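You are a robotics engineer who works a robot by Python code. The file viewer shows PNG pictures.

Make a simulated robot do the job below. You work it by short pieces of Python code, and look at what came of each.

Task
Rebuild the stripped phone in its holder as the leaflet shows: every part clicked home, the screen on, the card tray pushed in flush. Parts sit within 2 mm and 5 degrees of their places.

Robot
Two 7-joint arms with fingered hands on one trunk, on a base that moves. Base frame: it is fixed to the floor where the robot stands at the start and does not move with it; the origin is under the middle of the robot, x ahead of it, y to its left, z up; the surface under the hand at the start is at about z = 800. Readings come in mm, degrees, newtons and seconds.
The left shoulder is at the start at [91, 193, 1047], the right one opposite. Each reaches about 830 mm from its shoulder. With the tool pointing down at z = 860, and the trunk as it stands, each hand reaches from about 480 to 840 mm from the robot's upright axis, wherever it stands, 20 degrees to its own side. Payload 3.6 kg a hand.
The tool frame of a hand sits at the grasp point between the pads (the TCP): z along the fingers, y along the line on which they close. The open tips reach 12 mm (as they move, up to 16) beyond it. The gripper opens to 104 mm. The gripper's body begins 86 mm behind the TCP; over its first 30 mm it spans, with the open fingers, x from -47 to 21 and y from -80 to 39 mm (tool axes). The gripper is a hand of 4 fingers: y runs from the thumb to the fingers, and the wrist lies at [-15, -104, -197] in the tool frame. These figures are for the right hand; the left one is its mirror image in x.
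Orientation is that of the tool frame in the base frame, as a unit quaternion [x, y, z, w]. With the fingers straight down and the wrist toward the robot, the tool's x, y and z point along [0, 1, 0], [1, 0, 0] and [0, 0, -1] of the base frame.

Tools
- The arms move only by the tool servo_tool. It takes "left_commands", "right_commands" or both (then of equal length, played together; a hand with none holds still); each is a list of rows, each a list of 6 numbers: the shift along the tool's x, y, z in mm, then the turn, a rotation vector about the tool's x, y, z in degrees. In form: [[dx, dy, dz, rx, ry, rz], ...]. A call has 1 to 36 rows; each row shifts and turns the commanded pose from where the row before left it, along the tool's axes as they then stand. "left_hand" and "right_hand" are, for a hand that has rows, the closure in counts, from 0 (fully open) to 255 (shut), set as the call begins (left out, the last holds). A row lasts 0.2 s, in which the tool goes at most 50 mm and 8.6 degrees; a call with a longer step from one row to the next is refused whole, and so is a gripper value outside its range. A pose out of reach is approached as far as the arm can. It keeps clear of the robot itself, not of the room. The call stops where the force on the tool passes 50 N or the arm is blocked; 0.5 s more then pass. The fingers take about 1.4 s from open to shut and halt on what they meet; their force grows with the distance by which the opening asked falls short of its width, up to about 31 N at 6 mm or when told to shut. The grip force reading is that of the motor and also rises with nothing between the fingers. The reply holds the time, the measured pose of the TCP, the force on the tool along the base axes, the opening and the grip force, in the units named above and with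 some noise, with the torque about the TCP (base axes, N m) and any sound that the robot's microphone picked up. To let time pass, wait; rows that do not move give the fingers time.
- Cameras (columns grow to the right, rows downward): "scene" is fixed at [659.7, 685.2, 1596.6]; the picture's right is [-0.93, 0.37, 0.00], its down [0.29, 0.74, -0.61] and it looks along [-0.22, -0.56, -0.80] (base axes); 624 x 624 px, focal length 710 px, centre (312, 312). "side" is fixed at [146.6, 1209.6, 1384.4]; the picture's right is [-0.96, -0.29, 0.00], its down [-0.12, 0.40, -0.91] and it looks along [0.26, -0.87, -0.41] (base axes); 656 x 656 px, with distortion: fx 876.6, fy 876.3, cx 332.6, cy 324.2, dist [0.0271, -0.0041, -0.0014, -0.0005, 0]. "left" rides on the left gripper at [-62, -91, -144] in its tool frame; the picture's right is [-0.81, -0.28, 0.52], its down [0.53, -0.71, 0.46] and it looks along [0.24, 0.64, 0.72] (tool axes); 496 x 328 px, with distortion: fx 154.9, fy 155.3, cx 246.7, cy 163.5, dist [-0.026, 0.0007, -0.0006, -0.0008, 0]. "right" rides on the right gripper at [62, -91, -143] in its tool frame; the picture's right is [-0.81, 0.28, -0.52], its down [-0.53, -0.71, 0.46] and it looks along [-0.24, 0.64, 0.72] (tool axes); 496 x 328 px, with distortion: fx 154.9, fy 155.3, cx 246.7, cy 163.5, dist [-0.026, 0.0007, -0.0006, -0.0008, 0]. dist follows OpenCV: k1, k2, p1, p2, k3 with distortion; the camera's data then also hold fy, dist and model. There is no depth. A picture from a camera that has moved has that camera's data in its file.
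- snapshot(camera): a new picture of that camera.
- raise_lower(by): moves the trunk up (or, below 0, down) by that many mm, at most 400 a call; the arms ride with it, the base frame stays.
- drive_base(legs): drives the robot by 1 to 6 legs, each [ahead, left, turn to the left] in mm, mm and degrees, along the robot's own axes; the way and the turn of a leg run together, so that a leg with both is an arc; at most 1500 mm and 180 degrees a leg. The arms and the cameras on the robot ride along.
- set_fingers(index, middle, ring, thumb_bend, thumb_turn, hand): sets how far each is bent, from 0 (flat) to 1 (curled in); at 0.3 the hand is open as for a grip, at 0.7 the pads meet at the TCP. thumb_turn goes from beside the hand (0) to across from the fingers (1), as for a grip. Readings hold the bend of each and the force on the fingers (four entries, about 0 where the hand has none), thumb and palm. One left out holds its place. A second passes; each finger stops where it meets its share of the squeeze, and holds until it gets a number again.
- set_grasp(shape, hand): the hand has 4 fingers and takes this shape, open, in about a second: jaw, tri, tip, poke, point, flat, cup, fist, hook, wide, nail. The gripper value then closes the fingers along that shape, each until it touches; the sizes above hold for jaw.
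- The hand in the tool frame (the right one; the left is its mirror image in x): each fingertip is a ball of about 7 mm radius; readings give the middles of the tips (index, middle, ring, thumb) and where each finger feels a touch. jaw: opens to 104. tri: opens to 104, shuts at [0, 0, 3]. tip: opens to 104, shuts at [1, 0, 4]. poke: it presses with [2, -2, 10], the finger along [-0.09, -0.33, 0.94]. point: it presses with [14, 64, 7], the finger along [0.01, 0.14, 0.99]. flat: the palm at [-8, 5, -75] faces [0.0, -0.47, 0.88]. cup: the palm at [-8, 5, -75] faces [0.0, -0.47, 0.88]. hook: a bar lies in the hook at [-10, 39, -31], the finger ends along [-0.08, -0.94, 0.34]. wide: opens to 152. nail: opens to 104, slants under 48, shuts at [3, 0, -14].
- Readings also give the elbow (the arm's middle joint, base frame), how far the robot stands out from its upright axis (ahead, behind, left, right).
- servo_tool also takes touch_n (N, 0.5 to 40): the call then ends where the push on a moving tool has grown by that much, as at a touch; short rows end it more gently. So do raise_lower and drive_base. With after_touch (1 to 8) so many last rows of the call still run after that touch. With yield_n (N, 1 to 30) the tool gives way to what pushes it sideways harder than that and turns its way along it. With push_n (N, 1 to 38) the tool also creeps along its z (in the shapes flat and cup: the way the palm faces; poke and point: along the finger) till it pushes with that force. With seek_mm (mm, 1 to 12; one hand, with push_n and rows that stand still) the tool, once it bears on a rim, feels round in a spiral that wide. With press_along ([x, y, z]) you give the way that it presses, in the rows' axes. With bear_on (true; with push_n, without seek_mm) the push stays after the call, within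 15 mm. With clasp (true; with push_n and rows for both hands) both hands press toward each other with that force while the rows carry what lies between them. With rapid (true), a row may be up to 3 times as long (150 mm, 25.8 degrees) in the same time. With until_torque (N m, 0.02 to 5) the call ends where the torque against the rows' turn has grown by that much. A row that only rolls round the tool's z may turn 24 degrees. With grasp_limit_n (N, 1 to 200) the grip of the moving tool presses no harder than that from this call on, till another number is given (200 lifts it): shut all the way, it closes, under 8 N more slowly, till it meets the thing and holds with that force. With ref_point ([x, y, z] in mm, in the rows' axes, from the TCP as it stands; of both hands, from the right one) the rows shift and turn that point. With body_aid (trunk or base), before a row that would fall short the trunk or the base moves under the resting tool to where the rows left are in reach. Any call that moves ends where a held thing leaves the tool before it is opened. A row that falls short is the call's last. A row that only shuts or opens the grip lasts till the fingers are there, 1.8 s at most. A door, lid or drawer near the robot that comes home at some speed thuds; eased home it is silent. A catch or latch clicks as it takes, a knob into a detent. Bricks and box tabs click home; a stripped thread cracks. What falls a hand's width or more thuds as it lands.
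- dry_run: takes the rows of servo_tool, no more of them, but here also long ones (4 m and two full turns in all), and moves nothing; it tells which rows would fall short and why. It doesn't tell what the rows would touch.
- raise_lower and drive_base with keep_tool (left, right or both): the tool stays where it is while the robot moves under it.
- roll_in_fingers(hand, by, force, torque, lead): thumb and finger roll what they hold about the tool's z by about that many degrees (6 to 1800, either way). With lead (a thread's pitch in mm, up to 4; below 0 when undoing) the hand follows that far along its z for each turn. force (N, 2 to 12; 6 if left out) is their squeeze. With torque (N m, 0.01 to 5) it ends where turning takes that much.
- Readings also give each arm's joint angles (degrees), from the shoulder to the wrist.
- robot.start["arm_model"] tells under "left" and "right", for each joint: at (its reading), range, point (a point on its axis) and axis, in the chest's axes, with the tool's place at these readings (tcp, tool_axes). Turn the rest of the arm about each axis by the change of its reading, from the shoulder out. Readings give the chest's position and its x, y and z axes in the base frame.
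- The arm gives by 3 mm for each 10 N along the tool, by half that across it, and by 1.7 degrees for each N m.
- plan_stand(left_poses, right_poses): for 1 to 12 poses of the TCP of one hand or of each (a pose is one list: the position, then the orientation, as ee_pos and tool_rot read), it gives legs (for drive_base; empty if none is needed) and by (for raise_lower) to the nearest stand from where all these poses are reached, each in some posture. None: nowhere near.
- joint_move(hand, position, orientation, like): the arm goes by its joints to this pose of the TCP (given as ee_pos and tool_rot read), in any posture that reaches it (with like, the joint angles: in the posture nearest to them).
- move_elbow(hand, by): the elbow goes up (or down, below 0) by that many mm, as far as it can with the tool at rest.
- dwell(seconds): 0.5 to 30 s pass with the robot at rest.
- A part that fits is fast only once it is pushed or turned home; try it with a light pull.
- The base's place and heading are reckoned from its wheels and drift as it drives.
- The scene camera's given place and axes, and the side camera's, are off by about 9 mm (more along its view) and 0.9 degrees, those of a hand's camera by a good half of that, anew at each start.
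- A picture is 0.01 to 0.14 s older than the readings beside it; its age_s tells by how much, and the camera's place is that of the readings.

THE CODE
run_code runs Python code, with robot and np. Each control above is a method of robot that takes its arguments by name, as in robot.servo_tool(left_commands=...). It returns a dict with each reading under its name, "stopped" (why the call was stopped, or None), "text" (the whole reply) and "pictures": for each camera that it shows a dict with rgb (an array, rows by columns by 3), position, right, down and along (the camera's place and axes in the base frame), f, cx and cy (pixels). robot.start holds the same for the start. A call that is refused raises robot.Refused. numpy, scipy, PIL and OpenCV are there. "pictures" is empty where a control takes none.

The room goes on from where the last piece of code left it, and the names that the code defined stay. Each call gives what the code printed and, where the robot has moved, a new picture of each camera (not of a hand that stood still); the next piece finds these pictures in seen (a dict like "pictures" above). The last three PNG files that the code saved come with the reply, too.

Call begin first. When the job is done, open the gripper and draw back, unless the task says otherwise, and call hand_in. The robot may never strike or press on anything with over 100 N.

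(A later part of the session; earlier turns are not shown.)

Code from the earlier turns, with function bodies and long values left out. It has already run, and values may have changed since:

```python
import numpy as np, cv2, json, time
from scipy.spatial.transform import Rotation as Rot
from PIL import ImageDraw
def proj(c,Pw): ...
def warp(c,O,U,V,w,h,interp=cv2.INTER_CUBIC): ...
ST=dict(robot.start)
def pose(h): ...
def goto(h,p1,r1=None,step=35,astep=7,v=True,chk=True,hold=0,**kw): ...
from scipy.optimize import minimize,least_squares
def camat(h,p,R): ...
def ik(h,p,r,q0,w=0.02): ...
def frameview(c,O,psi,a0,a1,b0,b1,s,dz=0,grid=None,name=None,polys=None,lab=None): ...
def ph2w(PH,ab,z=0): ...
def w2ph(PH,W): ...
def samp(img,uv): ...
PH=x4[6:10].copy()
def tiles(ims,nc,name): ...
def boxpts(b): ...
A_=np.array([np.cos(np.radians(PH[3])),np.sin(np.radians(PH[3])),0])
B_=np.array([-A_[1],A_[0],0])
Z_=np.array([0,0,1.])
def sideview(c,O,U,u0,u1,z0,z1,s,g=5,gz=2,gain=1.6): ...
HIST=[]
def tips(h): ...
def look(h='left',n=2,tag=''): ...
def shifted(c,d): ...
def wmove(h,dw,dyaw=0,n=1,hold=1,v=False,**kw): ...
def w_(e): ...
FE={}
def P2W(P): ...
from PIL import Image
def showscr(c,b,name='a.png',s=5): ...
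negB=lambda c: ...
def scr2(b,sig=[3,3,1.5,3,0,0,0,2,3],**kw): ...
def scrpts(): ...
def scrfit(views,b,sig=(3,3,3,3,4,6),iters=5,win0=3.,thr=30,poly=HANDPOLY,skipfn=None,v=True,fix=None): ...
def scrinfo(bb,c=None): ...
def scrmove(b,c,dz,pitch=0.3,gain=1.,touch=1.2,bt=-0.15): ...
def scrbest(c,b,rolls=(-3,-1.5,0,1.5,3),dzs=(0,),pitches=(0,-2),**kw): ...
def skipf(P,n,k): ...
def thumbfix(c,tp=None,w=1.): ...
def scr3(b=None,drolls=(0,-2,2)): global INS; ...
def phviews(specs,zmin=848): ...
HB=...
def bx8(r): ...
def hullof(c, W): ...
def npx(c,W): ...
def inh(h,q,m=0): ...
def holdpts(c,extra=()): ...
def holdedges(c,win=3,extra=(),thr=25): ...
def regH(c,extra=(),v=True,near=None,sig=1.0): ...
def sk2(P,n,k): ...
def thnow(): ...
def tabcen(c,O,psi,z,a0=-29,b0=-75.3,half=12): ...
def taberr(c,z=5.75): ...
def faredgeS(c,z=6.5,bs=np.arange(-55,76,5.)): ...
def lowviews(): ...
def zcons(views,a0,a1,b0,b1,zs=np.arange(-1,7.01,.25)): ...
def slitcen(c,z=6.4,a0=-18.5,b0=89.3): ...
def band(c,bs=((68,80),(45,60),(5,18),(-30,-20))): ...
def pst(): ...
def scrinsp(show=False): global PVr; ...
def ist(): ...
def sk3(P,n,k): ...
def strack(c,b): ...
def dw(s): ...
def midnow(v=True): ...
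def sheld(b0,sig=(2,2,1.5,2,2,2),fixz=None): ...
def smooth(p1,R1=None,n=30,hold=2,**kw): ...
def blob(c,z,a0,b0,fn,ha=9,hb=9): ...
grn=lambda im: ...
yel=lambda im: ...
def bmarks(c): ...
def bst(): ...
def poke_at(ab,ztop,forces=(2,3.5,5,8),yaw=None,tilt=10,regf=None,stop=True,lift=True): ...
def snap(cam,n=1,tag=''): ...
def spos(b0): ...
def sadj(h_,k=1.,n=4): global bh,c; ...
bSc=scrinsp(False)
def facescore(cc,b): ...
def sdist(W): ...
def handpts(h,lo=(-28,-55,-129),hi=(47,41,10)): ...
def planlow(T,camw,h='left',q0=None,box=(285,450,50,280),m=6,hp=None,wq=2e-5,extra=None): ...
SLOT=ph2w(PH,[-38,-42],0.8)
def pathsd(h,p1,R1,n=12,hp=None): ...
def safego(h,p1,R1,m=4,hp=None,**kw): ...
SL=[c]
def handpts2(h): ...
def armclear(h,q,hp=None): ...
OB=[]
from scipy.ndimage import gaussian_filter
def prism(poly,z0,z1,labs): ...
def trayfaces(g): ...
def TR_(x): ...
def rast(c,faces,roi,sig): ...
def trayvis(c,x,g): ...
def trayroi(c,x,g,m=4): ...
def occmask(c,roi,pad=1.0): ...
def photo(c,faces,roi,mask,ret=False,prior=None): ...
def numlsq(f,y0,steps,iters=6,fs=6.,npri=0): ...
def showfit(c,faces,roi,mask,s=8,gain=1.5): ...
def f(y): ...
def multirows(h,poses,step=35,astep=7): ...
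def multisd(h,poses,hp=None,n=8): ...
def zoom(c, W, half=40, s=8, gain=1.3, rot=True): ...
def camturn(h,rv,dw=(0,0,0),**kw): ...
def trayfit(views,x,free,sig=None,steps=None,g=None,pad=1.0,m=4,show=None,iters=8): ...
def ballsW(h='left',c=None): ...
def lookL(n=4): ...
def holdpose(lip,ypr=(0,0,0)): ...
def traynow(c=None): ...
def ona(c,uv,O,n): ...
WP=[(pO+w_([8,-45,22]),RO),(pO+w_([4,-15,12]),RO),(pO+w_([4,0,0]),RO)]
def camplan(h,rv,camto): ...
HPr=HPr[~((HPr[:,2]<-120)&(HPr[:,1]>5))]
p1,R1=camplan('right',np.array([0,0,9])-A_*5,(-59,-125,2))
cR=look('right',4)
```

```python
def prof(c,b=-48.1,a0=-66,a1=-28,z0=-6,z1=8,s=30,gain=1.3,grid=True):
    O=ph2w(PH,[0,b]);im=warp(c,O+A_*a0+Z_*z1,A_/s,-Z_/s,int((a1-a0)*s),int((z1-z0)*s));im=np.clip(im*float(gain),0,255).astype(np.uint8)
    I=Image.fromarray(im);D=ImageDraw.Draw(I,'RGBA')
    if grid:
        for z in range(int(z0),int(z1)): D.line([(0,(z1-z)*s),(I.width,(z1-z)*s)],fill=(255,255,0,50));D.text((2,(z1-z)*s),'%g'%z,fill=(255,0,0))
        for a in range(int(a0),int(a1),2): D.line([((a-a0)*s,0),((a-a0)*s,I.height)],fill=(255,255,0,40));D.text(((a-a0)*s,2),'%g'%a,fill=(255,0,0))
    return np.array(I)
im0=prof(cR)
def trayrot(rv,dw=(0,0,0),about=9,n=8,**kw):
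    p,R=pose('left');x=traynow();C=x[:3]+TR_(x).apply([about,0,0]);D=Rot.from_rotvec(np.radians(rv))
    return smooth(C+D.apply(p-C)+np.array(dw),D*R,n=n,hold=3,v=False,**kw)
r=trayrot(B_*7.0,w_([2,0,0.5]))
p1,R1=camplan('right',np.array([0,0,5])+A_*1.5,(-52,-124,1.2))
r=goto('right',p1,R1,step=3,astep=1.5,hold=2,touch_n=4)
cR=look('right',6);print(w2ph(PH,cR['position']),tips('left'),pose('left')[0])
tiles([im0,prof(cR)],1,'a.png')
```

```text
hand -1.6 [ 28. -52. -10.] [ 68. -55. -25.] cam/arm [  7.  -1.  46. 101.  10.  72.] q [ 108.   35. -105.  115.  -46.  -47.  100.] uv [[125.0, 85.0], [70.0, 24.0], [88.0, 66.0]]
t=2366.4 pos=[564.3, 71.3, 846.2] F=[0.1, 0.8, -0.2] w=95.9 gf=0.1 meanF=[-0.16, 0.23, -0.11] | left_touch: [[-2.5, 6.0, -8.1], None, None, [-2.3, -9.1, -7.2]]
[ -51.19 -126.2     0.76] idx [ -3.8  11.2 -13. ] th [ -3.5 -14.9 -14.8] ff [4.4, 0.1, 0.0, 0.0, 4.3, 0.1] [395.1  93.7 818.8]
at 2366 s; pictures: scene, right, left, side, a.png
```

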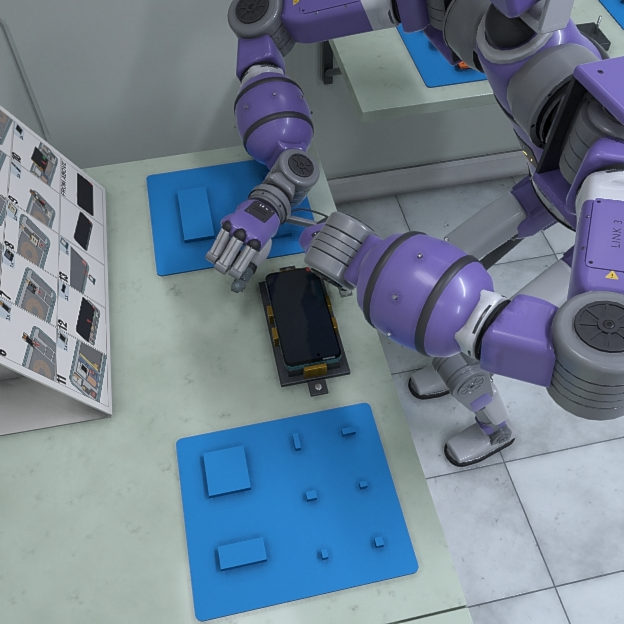

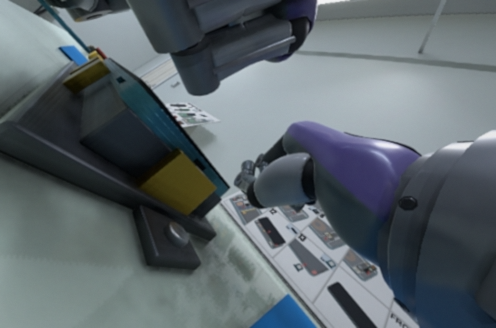

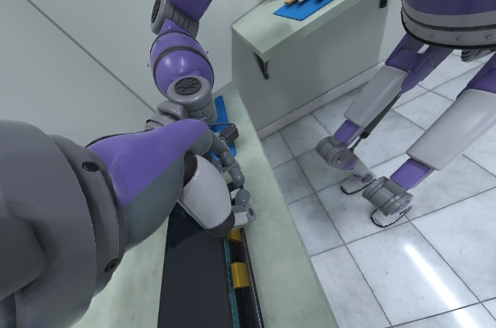

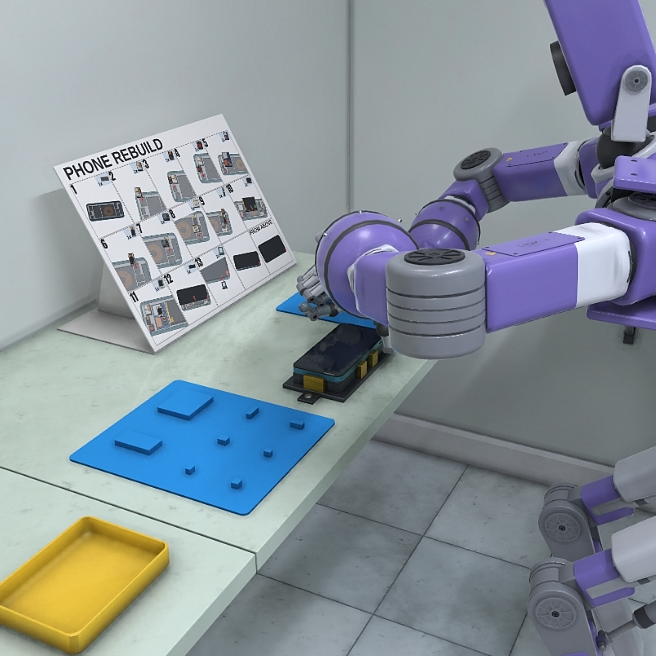

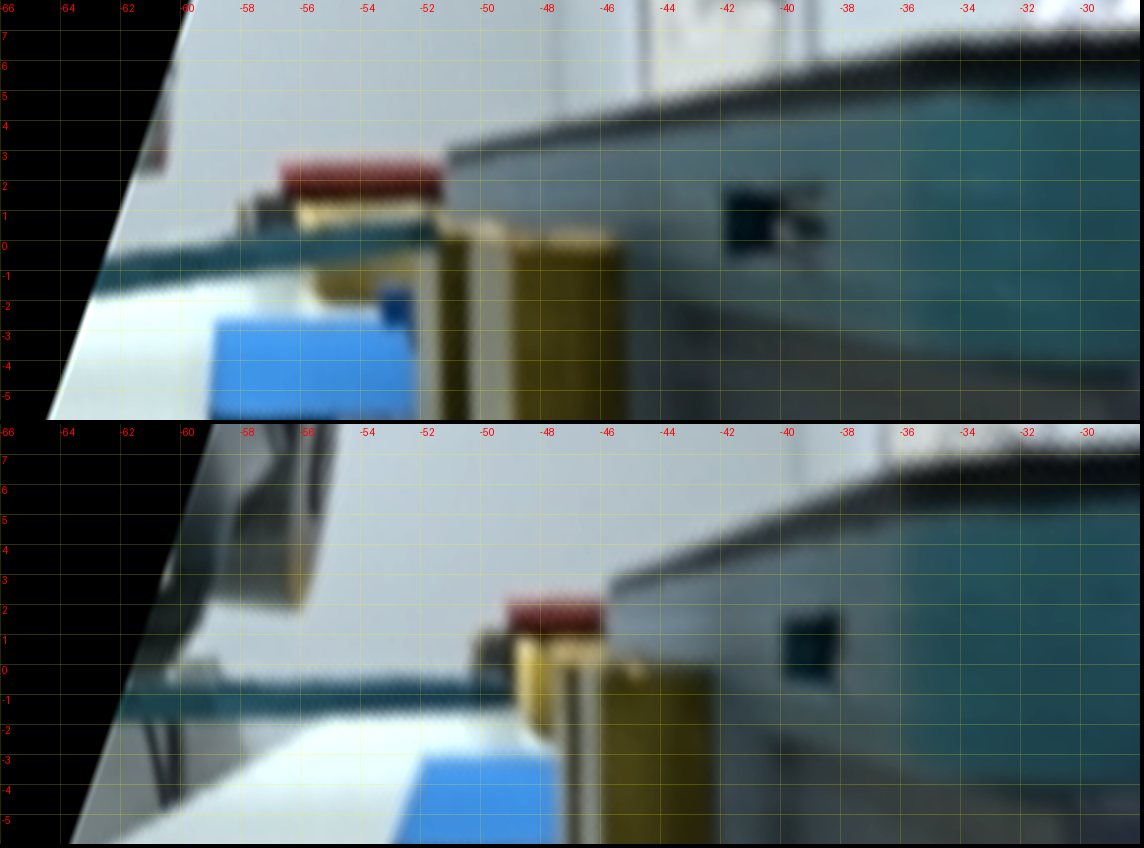

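```python
tiles([sideview(c,ph2w(PH,[-38,0]),B_,-72,10,-22,8,16,gain=1.6) for c in SL],1,'a.png')
```

```text
at 2366 s; pictures: a.png
```

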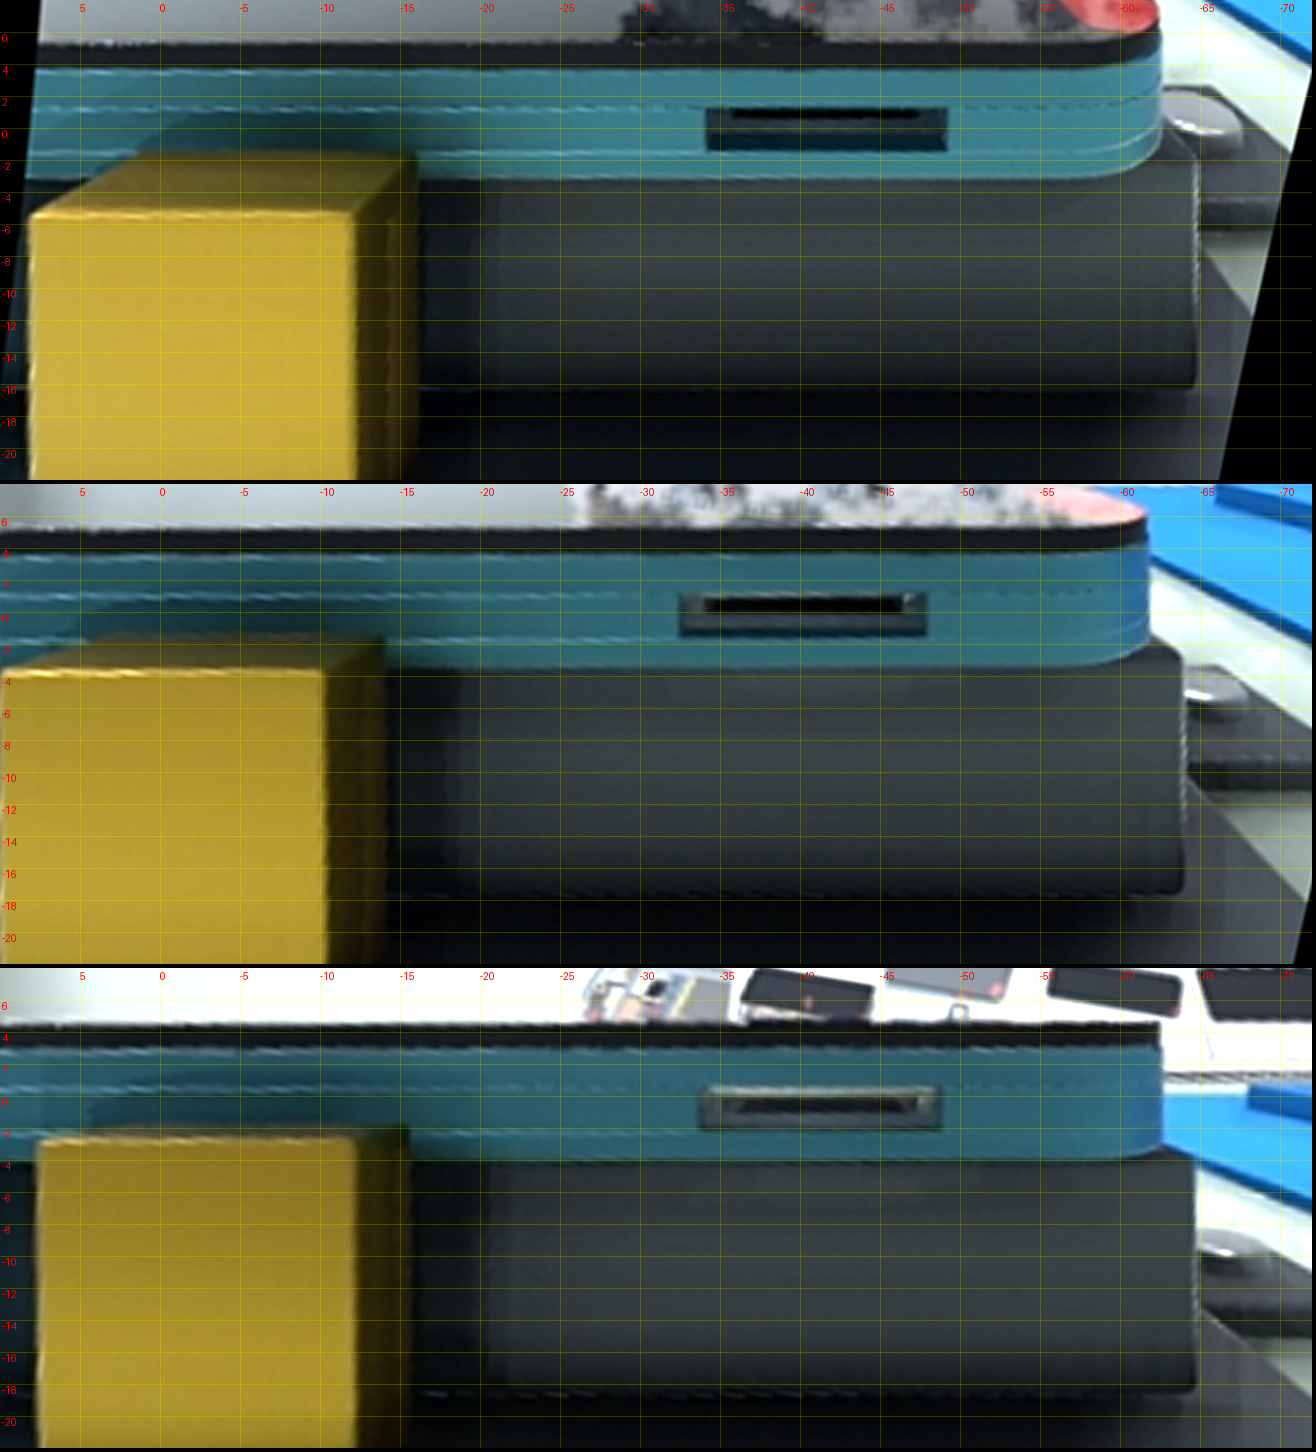

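```python
r=trayrot(B_*0.7,w_([6.5,0,1.6]),n=8)
cR=look('right',6);cL=lookL(8);print(tips('left'),pose('left')[0],w2ph(PH,traynow()[:3]))
cLr=regH(cL,[boxpts(bSc)])
tiles([prof(cR)],1,'a.png')
tiles([frameview(cLr,PH[:3],PH[3],-75,-25,-62,48,16,dz=0,grid=5)],1,'b.png')
```

```text
idx [ -3.8  11.2 -13. ] th [ -3.5 -14.9 -14.8] ff [4.4, 0.1, 0.1, 0.0, 4.4, 0.0] [401.8  93.2 821.2] [-62.5  -41.43   4.95]
Traceback (most recent call last):
  File "code309", line 5, in regH
    ob=holdedges(cc,3.5 if it==0 else 2,extra)
  File "code308", line 34, in holdedges
    Ps,Ts,Ns,ID=holdpts(c,extra);out=[];ts=np.linspace(-1,1,25)
                ~~~~~~~^^^^^^^^^
  File "code308", line 16, in holdpts
    o=w2ph(PH,c['position']);Ps=[];Ts=[];Ns=[];ID=[];hulls=[hullof(c,P2W(bx8(r))) for r in OB]+[hullof(c,e) for e in extra];hb={n:hullof(c,P2W(bx8(r))) for n,r in HB.items()}
                                                                         ~~~^^^
  File "code308", line 5, in bx8
    def bx8(r): return np.array([[r[i],r[2+j],r[4+k]] for i in(0,1) for j in(0,1) for k in(0,1)],float)
                                              ~^^^^^
IndexError: tuple index out of range
at 2369 s; pictures: scene, left, side
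```

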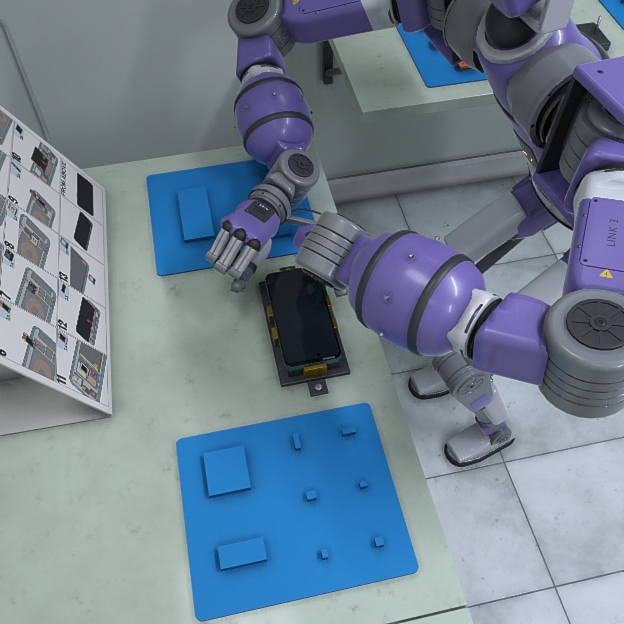

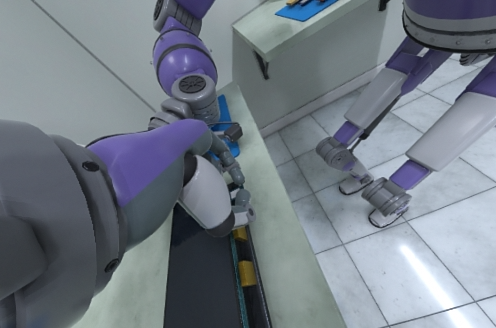

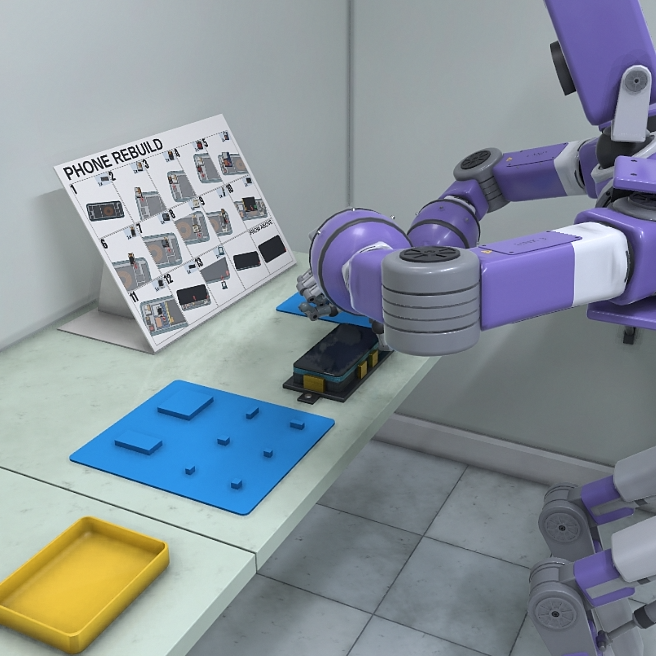

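```python
print({n:(v[0],v[1]) for n,v in FE.items() if n.startswith('cl')},HB)
OBplans=OB
OB=[np.array([-38,38,-68,92,-20,4.3])]+[np.r_[v[0],-20,v[1]] for n,v in FE.items() if n.startswith('cl')]
cLr=regH(cL,[boxpts(bSc)])
tiles([prof(cR)],1,'a.png')
tiles([np.clip(frameview(cLr,PH[:3],PH[3],-75,-25,-62,48,16,dz=0,grid=5)*1.6,0,255).astype(np.uint8)],1,'b.png')
```

```text
{'cl_r': (array([-15.  ,  14.31, -73.67, -68.7 ]), np.float64(0.19312675816524416)), 'cl_l': (array([-15.14,  14.23,  92.6 ,  97.6 ]), np.float64(0.2555020656820691)), 'cl_f1': (array([38.5 , 43.35, 21.76, 39.17]), np.float64(0.33572235638217257)), 'cl_f2': (array([ 38.5 ,  43.45, -15.85,   1.48]), np.float64(0.21171495524479145)), 'cl_n1': (array([-43.97, -38.6 ,  21.72,  39.45]), np.float64(-0.7370013044878541)), 'cl_n2': (array([-43.77, -38.6 , -16.17,   1.54]), np.float64(-0.7253853294696483))} {'base': array([-46.75,  46.88, -76.77, 100.42, -25.19, -20.94]), 'earR': array([-11.59,  12.48, -98.88, -76.  , -25.66, -23.86]), 'earL': array([-12.49,  11.75, 100.  , 122.16, -24.97, -23.08])}
regH n 34 clamp 2 shift [ 0.94 -1.1   0.34] med 0.08
at 2369 s; pictures: a.png, b.png
```

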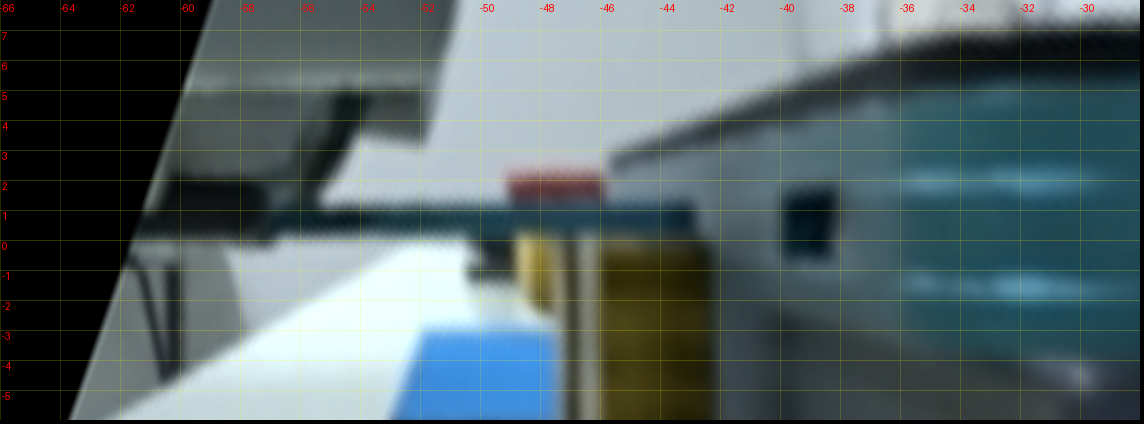

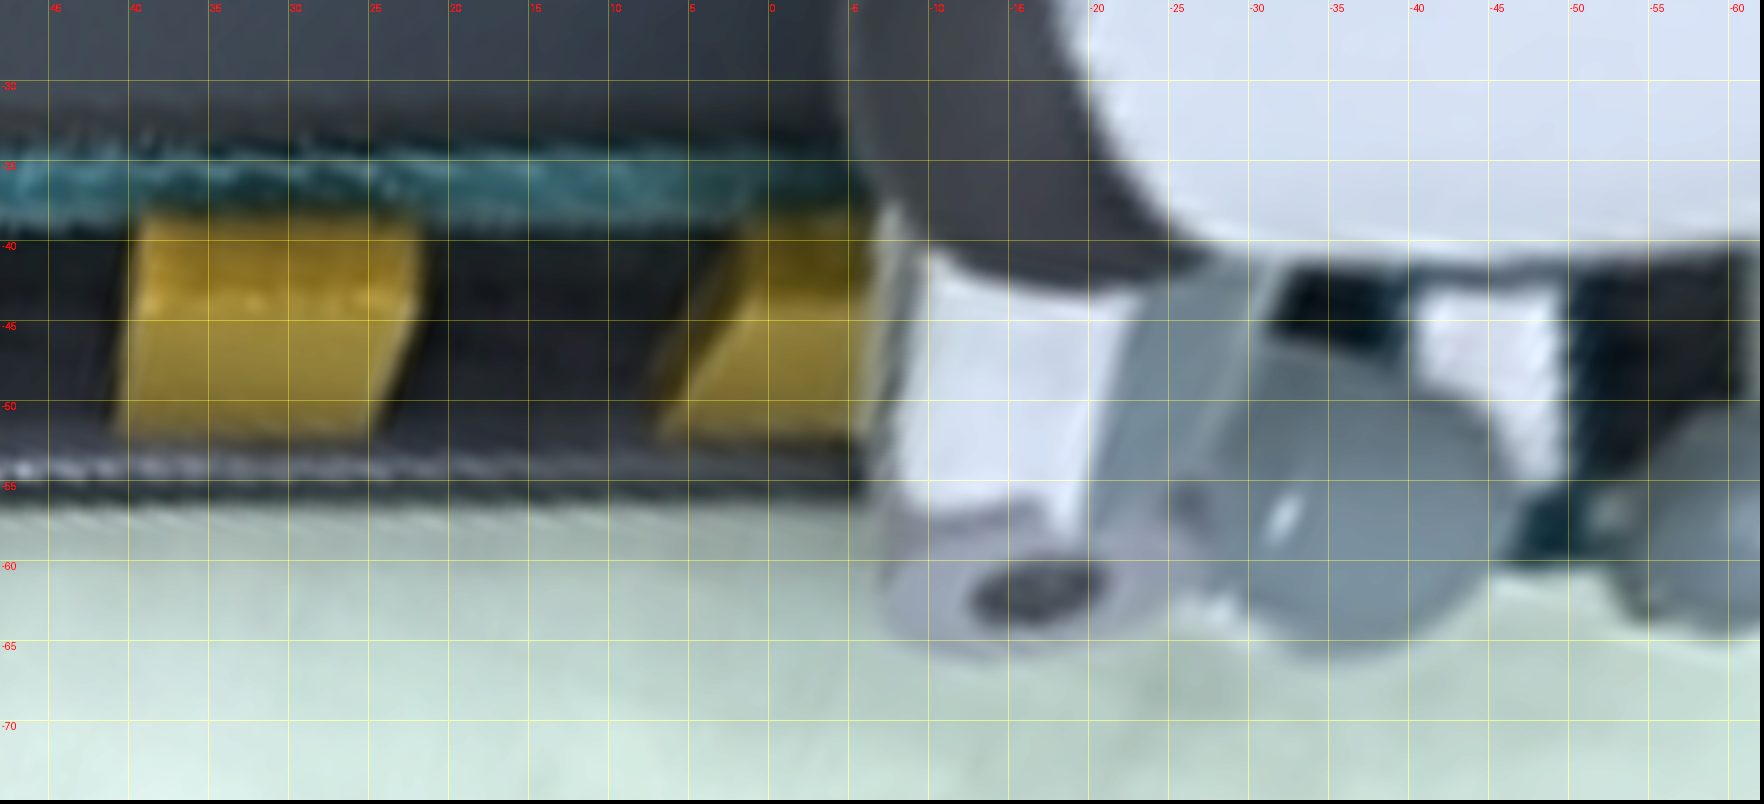

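```python
def edge1(c,W0,dirn,half,sign,wts=(1/3,1/3,1/3),tang=None,tl=0,n=61):
    # sub-pixel edge along dirn through W0 (averaged along tang); returns offset in mm and contrast
    ts=np.linspace(-half,half,n);P_=0
    ss=np.linspace(-tl,tl,7) if tl else [0]
    for s in ss:
        uv=proj(c,W0+np.outer(ts,dirn)+(s*tang if tl else 0));P_=P_+sum(wts[k]*samp(c['rgbf'][...,k],uv) for k in range(3))
    P_=P_/len(ss)*sign
    if np.isnan(P_).any(): return np.nan,0
    lo,hi=P_[:n//6].mean(),P_[-n//6:].mean();d=np.maximum(np.gradient(P_),0);j=np.argmax(gaussian_filter(d,n/14));w=d*(np.abs(ts-ts[j])<half*.75);w=np.maximum(w-.2*w.max(),0)
    return (w@ts)/w.sum(),hi-lo
def ownreg(c,v=True):
    YW=(.6,.5,-1.1);E=[((-41.3,39.45,-.73),B_,-1,YW,A_,1.3),((-41.3,21.72,-.73),B_,1,YW,A_,1.3),((-41.3,1.54,-.73),B_,-1,YW,A_,1.3),((-43.9,21.72,-8),B_,1,YW,Z_,5),((-43.9,39.45,-8),B_,-1,YW,Z_,5),
       ((-40,-76.77,-20.94),B_,-1,(1/3,)*3,A_,3),((-46.75,30,-25.19),A_,-1,(1/3,)*3,B_,8),((-46.75,60,-25.19),A_,-1,(1/3,)*3,B_,8),((-46.75,5,-25.19),A_,-1,(1/3,)*3,B_,3),((-38.6,30,-.73),A_,-1,YW,B_,6)]
    cc=c;tot=np.zeros(6)
    for it in range(3):
        ob=[]
        for Pp,dn,sg,wt,tg_,tl in E:
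            W0=P2W(np.array([Pp],float))[0];e,ct=edge1(cc,W0,dn,3.2 if it==0 else 2.2,sg,wt,tg_,tl)
            if ct>15: uv=proj(cc,np.array([W0+dn*e,W0+dn*e+tg_]));t=uv[1]-uv[0];t/=np.linalg.norm(t);ob.append((W0,uv[0],np.array([t[1],-t[0]]),Pp,e))
        W=np.array([o[0] for o in ob]);U=np.array([o[1] for o in ob]);N=np.array([o[2] for o in ob])
        def mv(y):
            c2=shifted(cc,y[:3])
            for kk in('right','down','along'): c2[kk]=Rot.from_rotvec(np.radians(y[3:])).apply(c2[kk])
            return c2
        o=least_squares(lambda y:np.r_[((proj(mv(y),W)-U)*N).sum(1)/.12,(tot+y)/[1.5,1.5,1.5,.3,.3,.3]],np.zeros(6),loss='soft_l1');cc=mv(o.x);tot+=o.x
    if v: print('ownreg n',len(ob),'shift',w2ph(PH,PH[:3]+tot[:3]),'rot',tot[3:].round(2),'res',[round(o[4],2) for o in ob])
    return cc
def cardb(c,zc,a_nose):
    # the card's left and right edges and front edge on the plane of its top; a_nose = place of the tray's nose
    z=zc+.45;af=a_nose-1.75;bc=CB[0]
    for it in range(2):
        f_,_=edge1(c,ph2w(PH,[af,bc],z),A_,1.3 if it else 1.6,-1,(1,0,0),B_,2.5);af+=f_*(it==0)
        l_,_=edge1(c,ph2w(PH,[af-2.6,bc+4.22],z),B_,2 if it else 3.2,-1,(1,0,0),A_,1.0)
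        rs=[edge1(c,ph2w(PH,[af-d,bc-4.22],z),B_,2 if it else 3.2,1,(1,0,0),A_,1.0)[0] for d in (2.6,4.5,6.4,8.3,9.8)]
        pf=np.polyfit([2.6,4.5,6.4,8.3,9.8],rs,1);r_=np.polyval(pf,2.6);w=8.44+l_-r_;bc+=(l_+r_)/2
    yaw=-np.degrees(pf[0]);bn=bc+4.35*np.radians(yaw);CB[0]=bc
    print('card b',round(bc,2),'nose b',round(bn,2),'yaw',round(yaw,2),'width',round(w,2),'nose a',round(af+f_+1.75,2));return bn,yaw,af+f_+1.75
def obsz(c,alist=(-54,-53,-52,-51),zc=.7,v=True,b=-48.1):
    T=[];
    for a in alist:
        t,_=edge1(c,ph2w(PH,[a,b],zc+.55),Z_,.9,1,(1,0,0),A_,.4);b_,_=edge1(c,ph2w(PH,[a,b],zc-.55),Z_,.9,-1,(1,0,0),A_,.4);T.append((a,zc+.55+t,zc-.55+b_))
    T=np.array(T)
    if v: print(T.round(2).tolist())
    return T
def slotz(c,a=-39.2,b=-48.1):
    t,_=edge1(c,ph2w(PH,[a,b],1.75),Z_,1.0,1,(1,1,1),A_,.35);b_,_=edge1(c,ph2w(PH,[a,b],-.6),Z_,1.0,-1,(1,1,1),A_,.35);return 1.75+t,-.6+b_
CB=[-44.4]
cLr=ownreg(cL);cardb(cLr,.72,-42.3)
obsz(cR,(-54,-53,-52,-51,-48,-45,-44));print(slotz(cR))
```

```text
ownreg n 10 shift [ 0.57 -1.36 -1.09] rot [-0.02 -0.33 -0.12] res [np.float64(-0.08), np.float64(-0.02), np.float64(0.54), np.float64(-0.06), np.float64(0.12), np.float64(-0.06), np.float64(-0.04), np.float64(-0.04), np.float64(-0.01), np.float64(0.15)]
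card b -43.64 nose b -43.52 yaw 1.63 width 8.93 nose a -42.55
[[-54.0, 1.15, 0.19], [-53.0, 1.16, 0.09], [-52.0, 1.2, 0.08], [-51.0, 1.19, 0.08], [-48.0, 1.93, 0.19], [-45.0, 1.23, 0.25], [-44.0, 1.25, 0.28]]
(np.float64(1.6444598478557548), np.float64(-0.5609675963785424))
at 2369 s; pictures: none, as the robot has not moved
```

```python
def rollnow(): return (pose('left')[1]*Rot.from_euler('z',-PH[3],degrees=True).inv().inv()).as_matrix()[2,1]
RS=[];ims=[]
def rec(lab):
    c=look('right',6);R=pose('left')[1];ro=np.degrees(np.arcsin(-R.apply([0,1,0])[2]))
    ims.append(prof(c,a0=-60,a1=-36,z0=-3,z1=4,s=36));RS.append((ro,c));print(lab,'tool roll',round(ro,2),tips('left'));return c
rec('0')
r=trayrot(A_*3+Z_*-1.6,w_([-.5,1.5,0]));c=rec('+3')
r=trayrot(A_*-6,n=10);c=rec('-3')
r=trayrot(A_*3);c=rec('0')
tiles(ims,2,'a.png')
```

```text
0 tool roll -1.35 idx [ -3.8  11.2 -13. ] th [ -3.5 -14.9 -14.8] ff [4.4, 0.1, 0.1, 0.0, 4.4, 0.0]
+3 tool roll 1.47 idx [ -2.5  10.8 -13.8] th [ -1.5 -13.9 -13.5] ff [4.3, 0.0, 0.0, 0.0, 4.5, 0.0]
-3 tool roll -4.09 idx [ -4.1  10.8 -14.2] th [ -3.  -13.7 -15.2] ff [3.5, 0.1, 0.0, 0.0, 3.7, 0.0]
0 tool roll -1.65 idx [ -4.1  10.8 -14.2] th [ -3.  -13.7 -15.2] ff [3.5, 0.1, 0.0, 0.1, 3.7, 0.1]
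at 2376 s; pictures: scene, side, a.png
```

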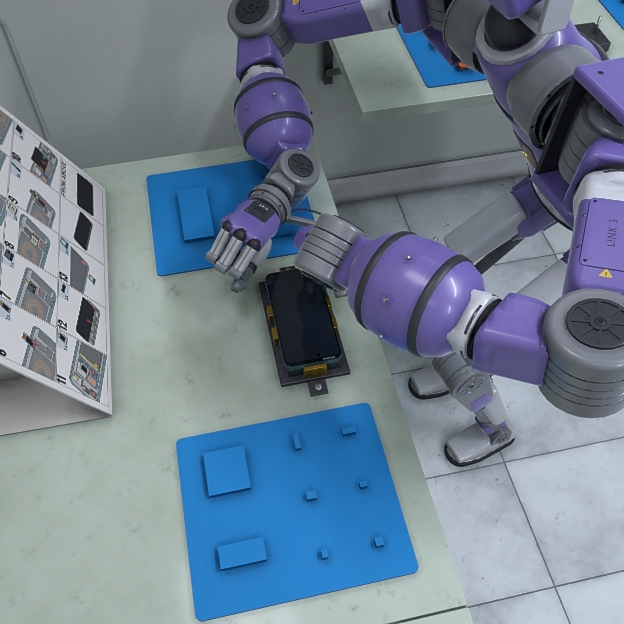

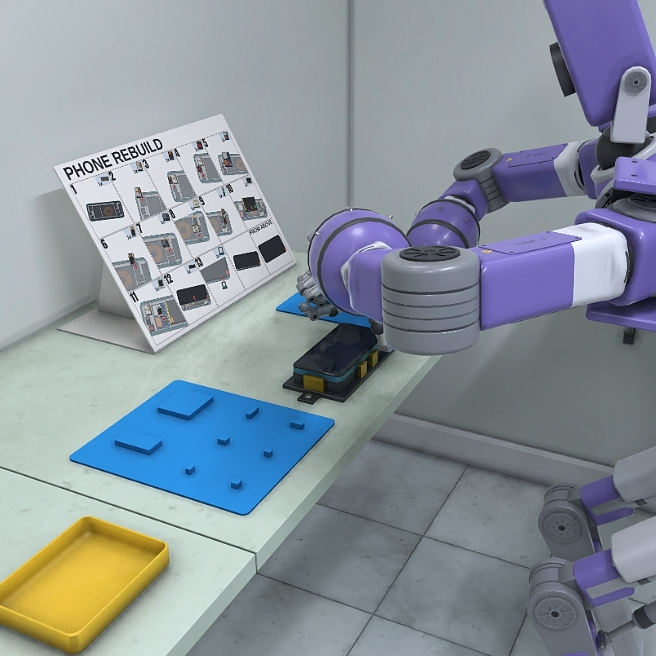

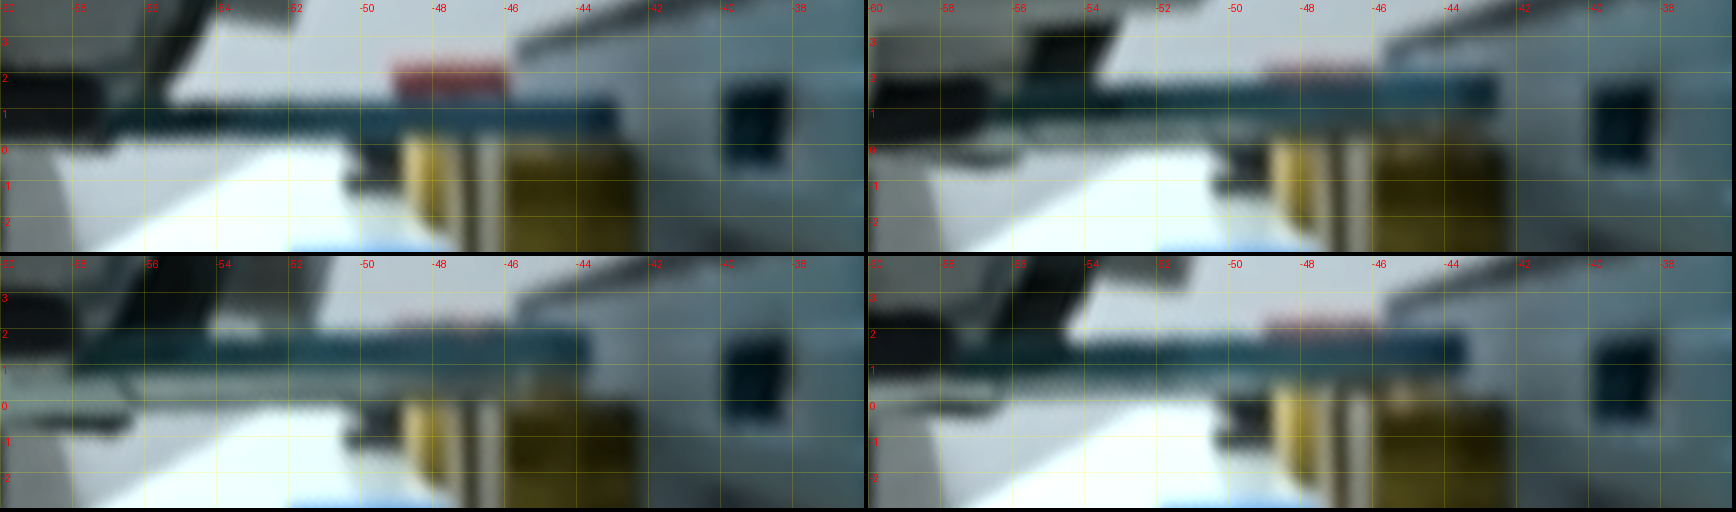

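```python
ims=[]
for i in range(4):
    dw(1.0);c=rec('t');print(ST.get('left_touch'))
tiles(ims,2,'a.png')
for x in HIST[-6:]: print(x[4]['time'],x[4].get('left_touch'),x[4].get('left_grasp_force'),x[4].get('left_bend'),x[4].get('left_mean force'))
```

```text
t tool roll -1.65 idx [ -4.1  10.8 -14.2] th [ -3.  -13.7 -15.2] ff [3.6, 0.1, 0.0, 0.0, 3.8, 0.1]
[[-2.5, 7.1, -7.2], None, None, [-1.4, -9.1, -8.0]]
t tool roll -1.65 idx [ -4.1  10.8 -14.2] th [ -3.  -13.7 -15.2] ff [3.5, 0.0, 0.1, 0.0, 3.7, 0.0]
[[-2.4, 6.2, -7.2], None, None, [-1.5, -9.0, -7.9]]
t tool roll -1.65 idx [ -3.   10.6 -13.1] th [ -3.  -13.7 -15.2] ff [4.3, 0.0, 0.0, 0.0, 4.2, 0.0]
[[-1.6, 5.8, -8.1], None, None, [-1.5, -9.1, -7.6]]
t tool roll -1.65 idx [ -4.4  11.4 -13.5] th [ -3.  -13.7 -15.2] ff [4.9, 0.0, 0.0, 0.1, 4.9, 0.1]
[[-2.2, 5.1, -7.2], None, None, [-2.1, -10.2, -6.8]]
2364.6 [[-1.9, 6.1, -8.3], None, None, [-2.0, -8.8, -7.9]] 5.3 [0.74, 1.0, 1.0, 0.5, 1.0] [-0.1, 0.05, 0.21]
2366.4 [[-2.5, 6.0, -8.1], None, None, [-2.3, -9.1, -7.2]] 5.3 [0.74, 1.0, 1.0, 0.5, 1.0] [-0.23, 0.14, -0.1]
2368.7 [[-2.3, 5.7, -7.9], None, None, [-1.7, -9.0, -8.0]] 5.0 [0.74, 1.0, 1.0, 0.5, 1.0] [0.2, 0.21, -0.05]
2371.0 [[-2.2, 5.1, -8.2], None, None, [-0.1, -8.2, -7.2]] 5.2 [0.74, 1.0, 1.0, 0.5, 1.0] [0.01, 0.19, 0.24]
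2373.7 [[-1.7, 6.7, -7.8], None, None, [-2.3, -8.7, -7.6]] 4.8 [0.74, 1.0, 1.0, 0.5, 1.0] [-0.14, 0.03, -0.34]
2376.0 [[-1.8, 6.3, -7.5], None, None, [-1.9, -9.0, -7.9]] 5.0 [0.74, 1.0, 1.0, 0.5, 1.0] [0.22, -0.08, 0.12]
at 2380 s; pictures: scene, side, a.png
```

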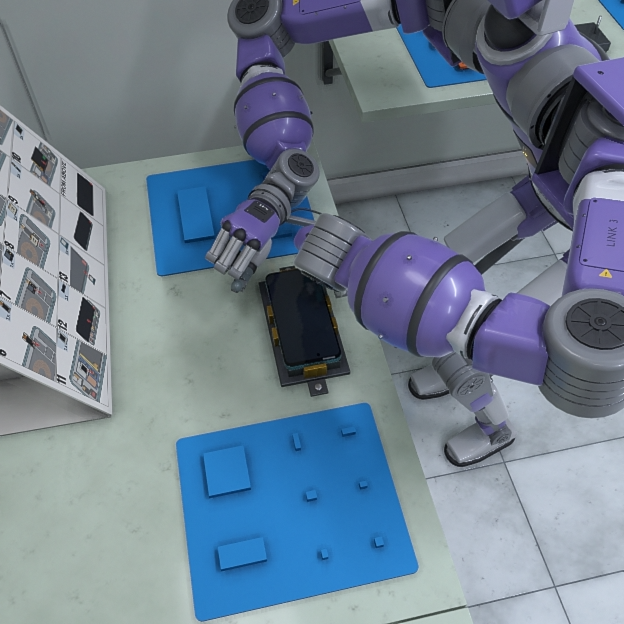

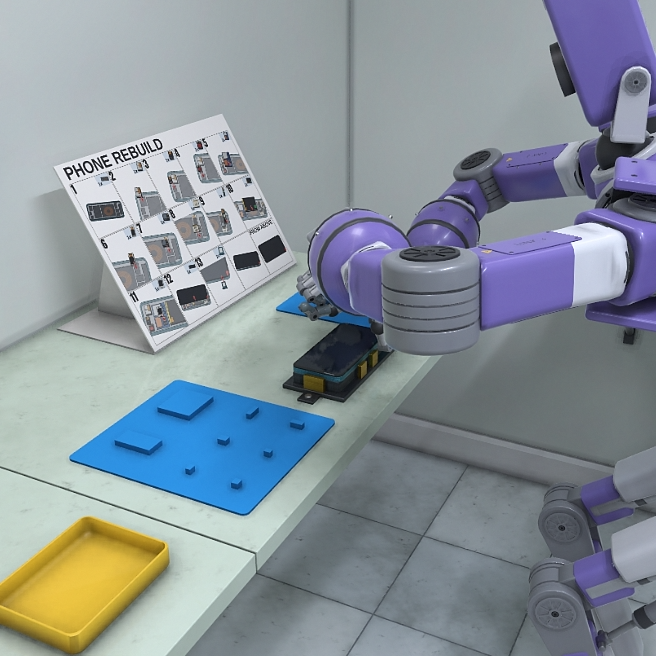

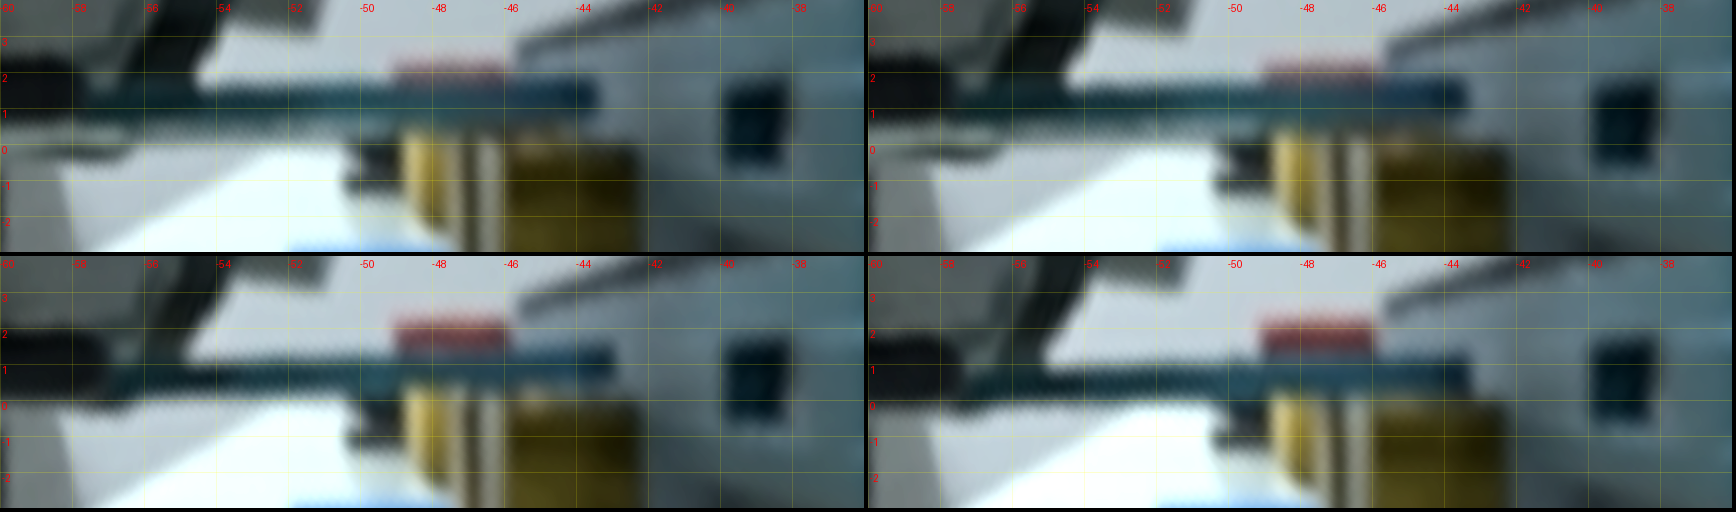

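```python
AN=[-43.3];LOG=[]
def tstat(own=True,show=True,lab=''):
    global cR,cLr
    cR=look('right',5);an=AN[0];st,sb=slotz(cR);zs=(st+sb)/2
    al=[a for a in (-52.5,-51.5,-50.8) if a>an-10.8]+[a for a in (-45,-44,-43.5) if an-10.8<a<an-1.2]
    if al:
        T=obsz(cR,al,v=False);print(lab,'slot z',round(zs,2),'tray (a, centre-slot, thick)',[(a,round((t+b)/2-zs,2),round(t-b,2)) for a,t,b in T.tolist()])
    if own:
        cLr=ownreg(lookL(5),v=False);bn,yw,a_=cardb(cLr,.65,an+.7);AN[0]=a_-.7
    print('   ',pose('left')[0],ST['left_mean force'],tips('left'));LOG.append(prof(cR,a0=-58,a1=-34,z0=-3,z1=4,s=36))
    if show: tiles(LOG[-6:],2,'a.png')
CB=[-42.];tstat()
```

```text
slot z 0.54 tray (a, centre-slot, thick) [(-52.5, np.float64(-0.09), 1.06), (-51.5, np.float64(-0.06), 1.08), (-50.8, np.float64(-0.07), 1.1), (-45.0, np.float64(0.19), 0.97)]
card b -42.33 nose b -42.29 yaw 0.52 width 8.83 nose a -42.67
    [403.   94.4 821.1] [-0.03, 0.21, 0.28] idx [ -4.4  11.4 -13.5] th [ -3.  -13.7 -15.2] ff [4.9, 0.0, 0.0, 0.1, 4.9, 0.1]
at 2380 s; pictures: a.png
```

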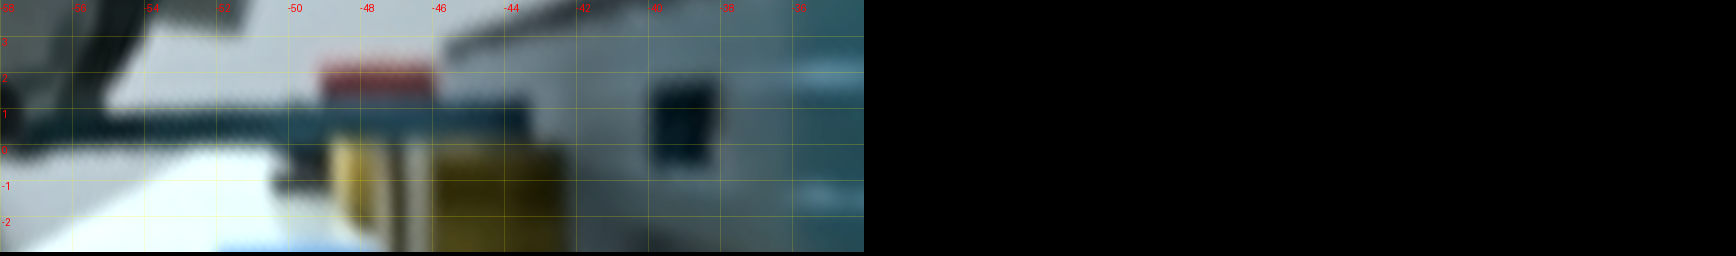

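```python
k0=len(HIST)
def adv(d,n=None,touch=1.2,**kw):
    d=np.array(d,float);n=n or max(2,int(np.ceil(np.linalg.norm(d)/.3)));p0=pose('left')[0]
    r=wmove('left',w_(d),n=n,hold=3,touch_n=touch,**kw);dp=w2ph(PH,pose('left')[0])-w2ph(PH,p0);AN[0]+=dp[0];print('moved',dp.round(2),'F',np.round(w2ph(PH,PH[:3]+np.array(r['left_wrist_force'])),1));return r
r=adv([3.5,.5,-.1]);tstat()
```

```text
moved [ 3.94 -0.59 -1.2 ] F [-0.4  0.   0.6]
 slot z 0.54 tray (a, centre-slot, thick) [(-45.0, np.float64(0.14), 0.88), (-44.0, np.float64(0.13), 0.91), (-43.5, np.float64(0.15), 0.93)]
card b -43.03 nose b -43.1 yaw -0.96 width 8.91 nose a -38.14
    [406.8  93.2 819.9] [-0.01, 0.41, -0.29] idx [ -4.4  11.4 -13.5] th [ -3.  -13.7 -15.2] ff [4.9, 0.0, 0.0, 0.0, 4.9, 0.0]
at 2383 s; pictures: scene, left, side, a.png
```

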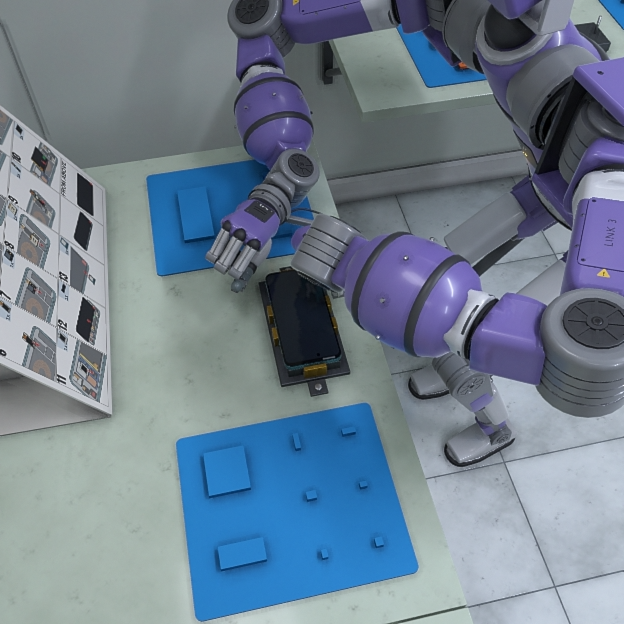

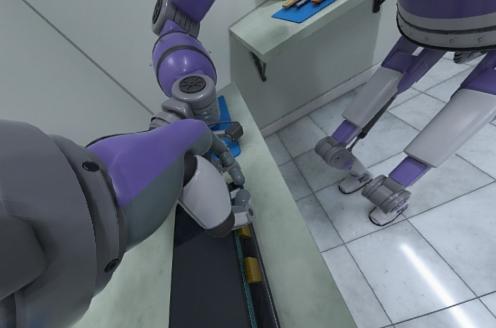

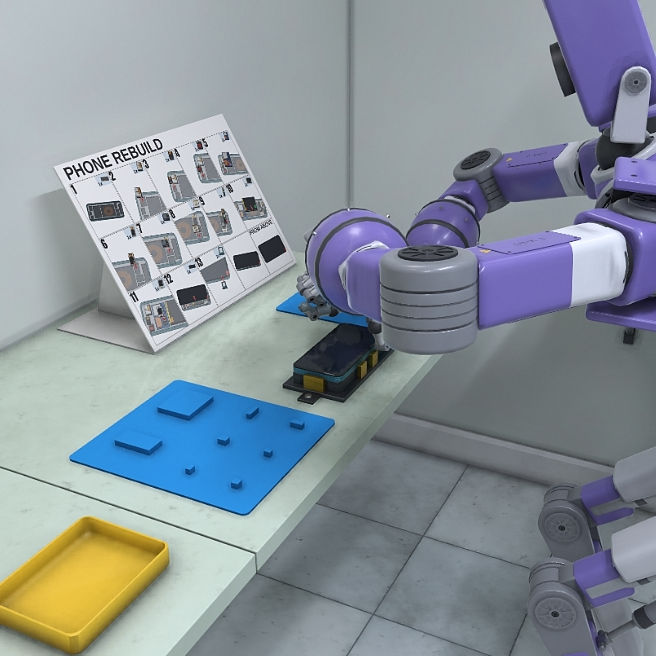

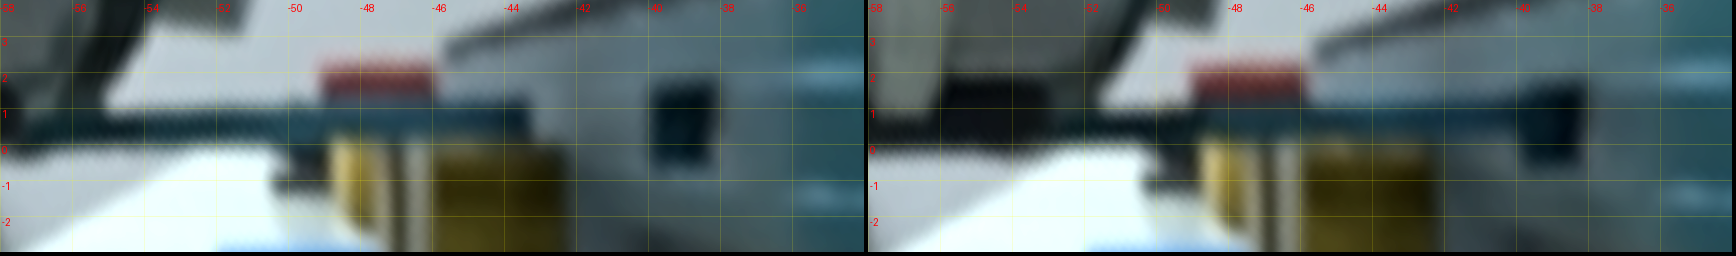

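```python
r=adv([0,1.1,-.1],n=3);tstat()
c_=ownreg(lookL(5))
tiles([np.clip(frameview(c_,PH[:3],PH[3],-66,-28,-66,44,16,dz=1,grid=5)*1.8,0,255).astype(np.uint8)],1,'b.png')
```

```text
moved [-1.06  1.55  0.4 ] F [-0.5 -0.4  0.4]
 slot z 0.54 tray (a, centre-slot, thick) [(-45.0, np.float64(0.12), 0.84), (-44.0, np.float64(0.11), 0.91), (-43.5, np.float64(0.13), 0.94)]
card b -41.39 nose b -41.49 yaw -1.32 width 8.87 nose a -39.04
    [406.   94.9 820.3] [0.1, -0.07, 0.4] idx [ -4.4  11.4 -13.5] th [ -3.  -13.7 -15.2] ff [5.0, 0.0, 0.1, 0.0, 4.9, 0.1]
ownreg n 10 shift [ 0.54 -1.13 -1.18] rot [-0.09 -0.12 -0.01] res [np.float64(-0.03), np.float64(-0.11), np.float64(0.83), np.float64(-0.11), np.float64(0.19), np.float64(-0.03), np.float64(0.05), np.float64(-0.04), np.float64(-0.05), np.float64(0.06)]
at 2385 s; pictures: scene, side, a.png, b.png
```

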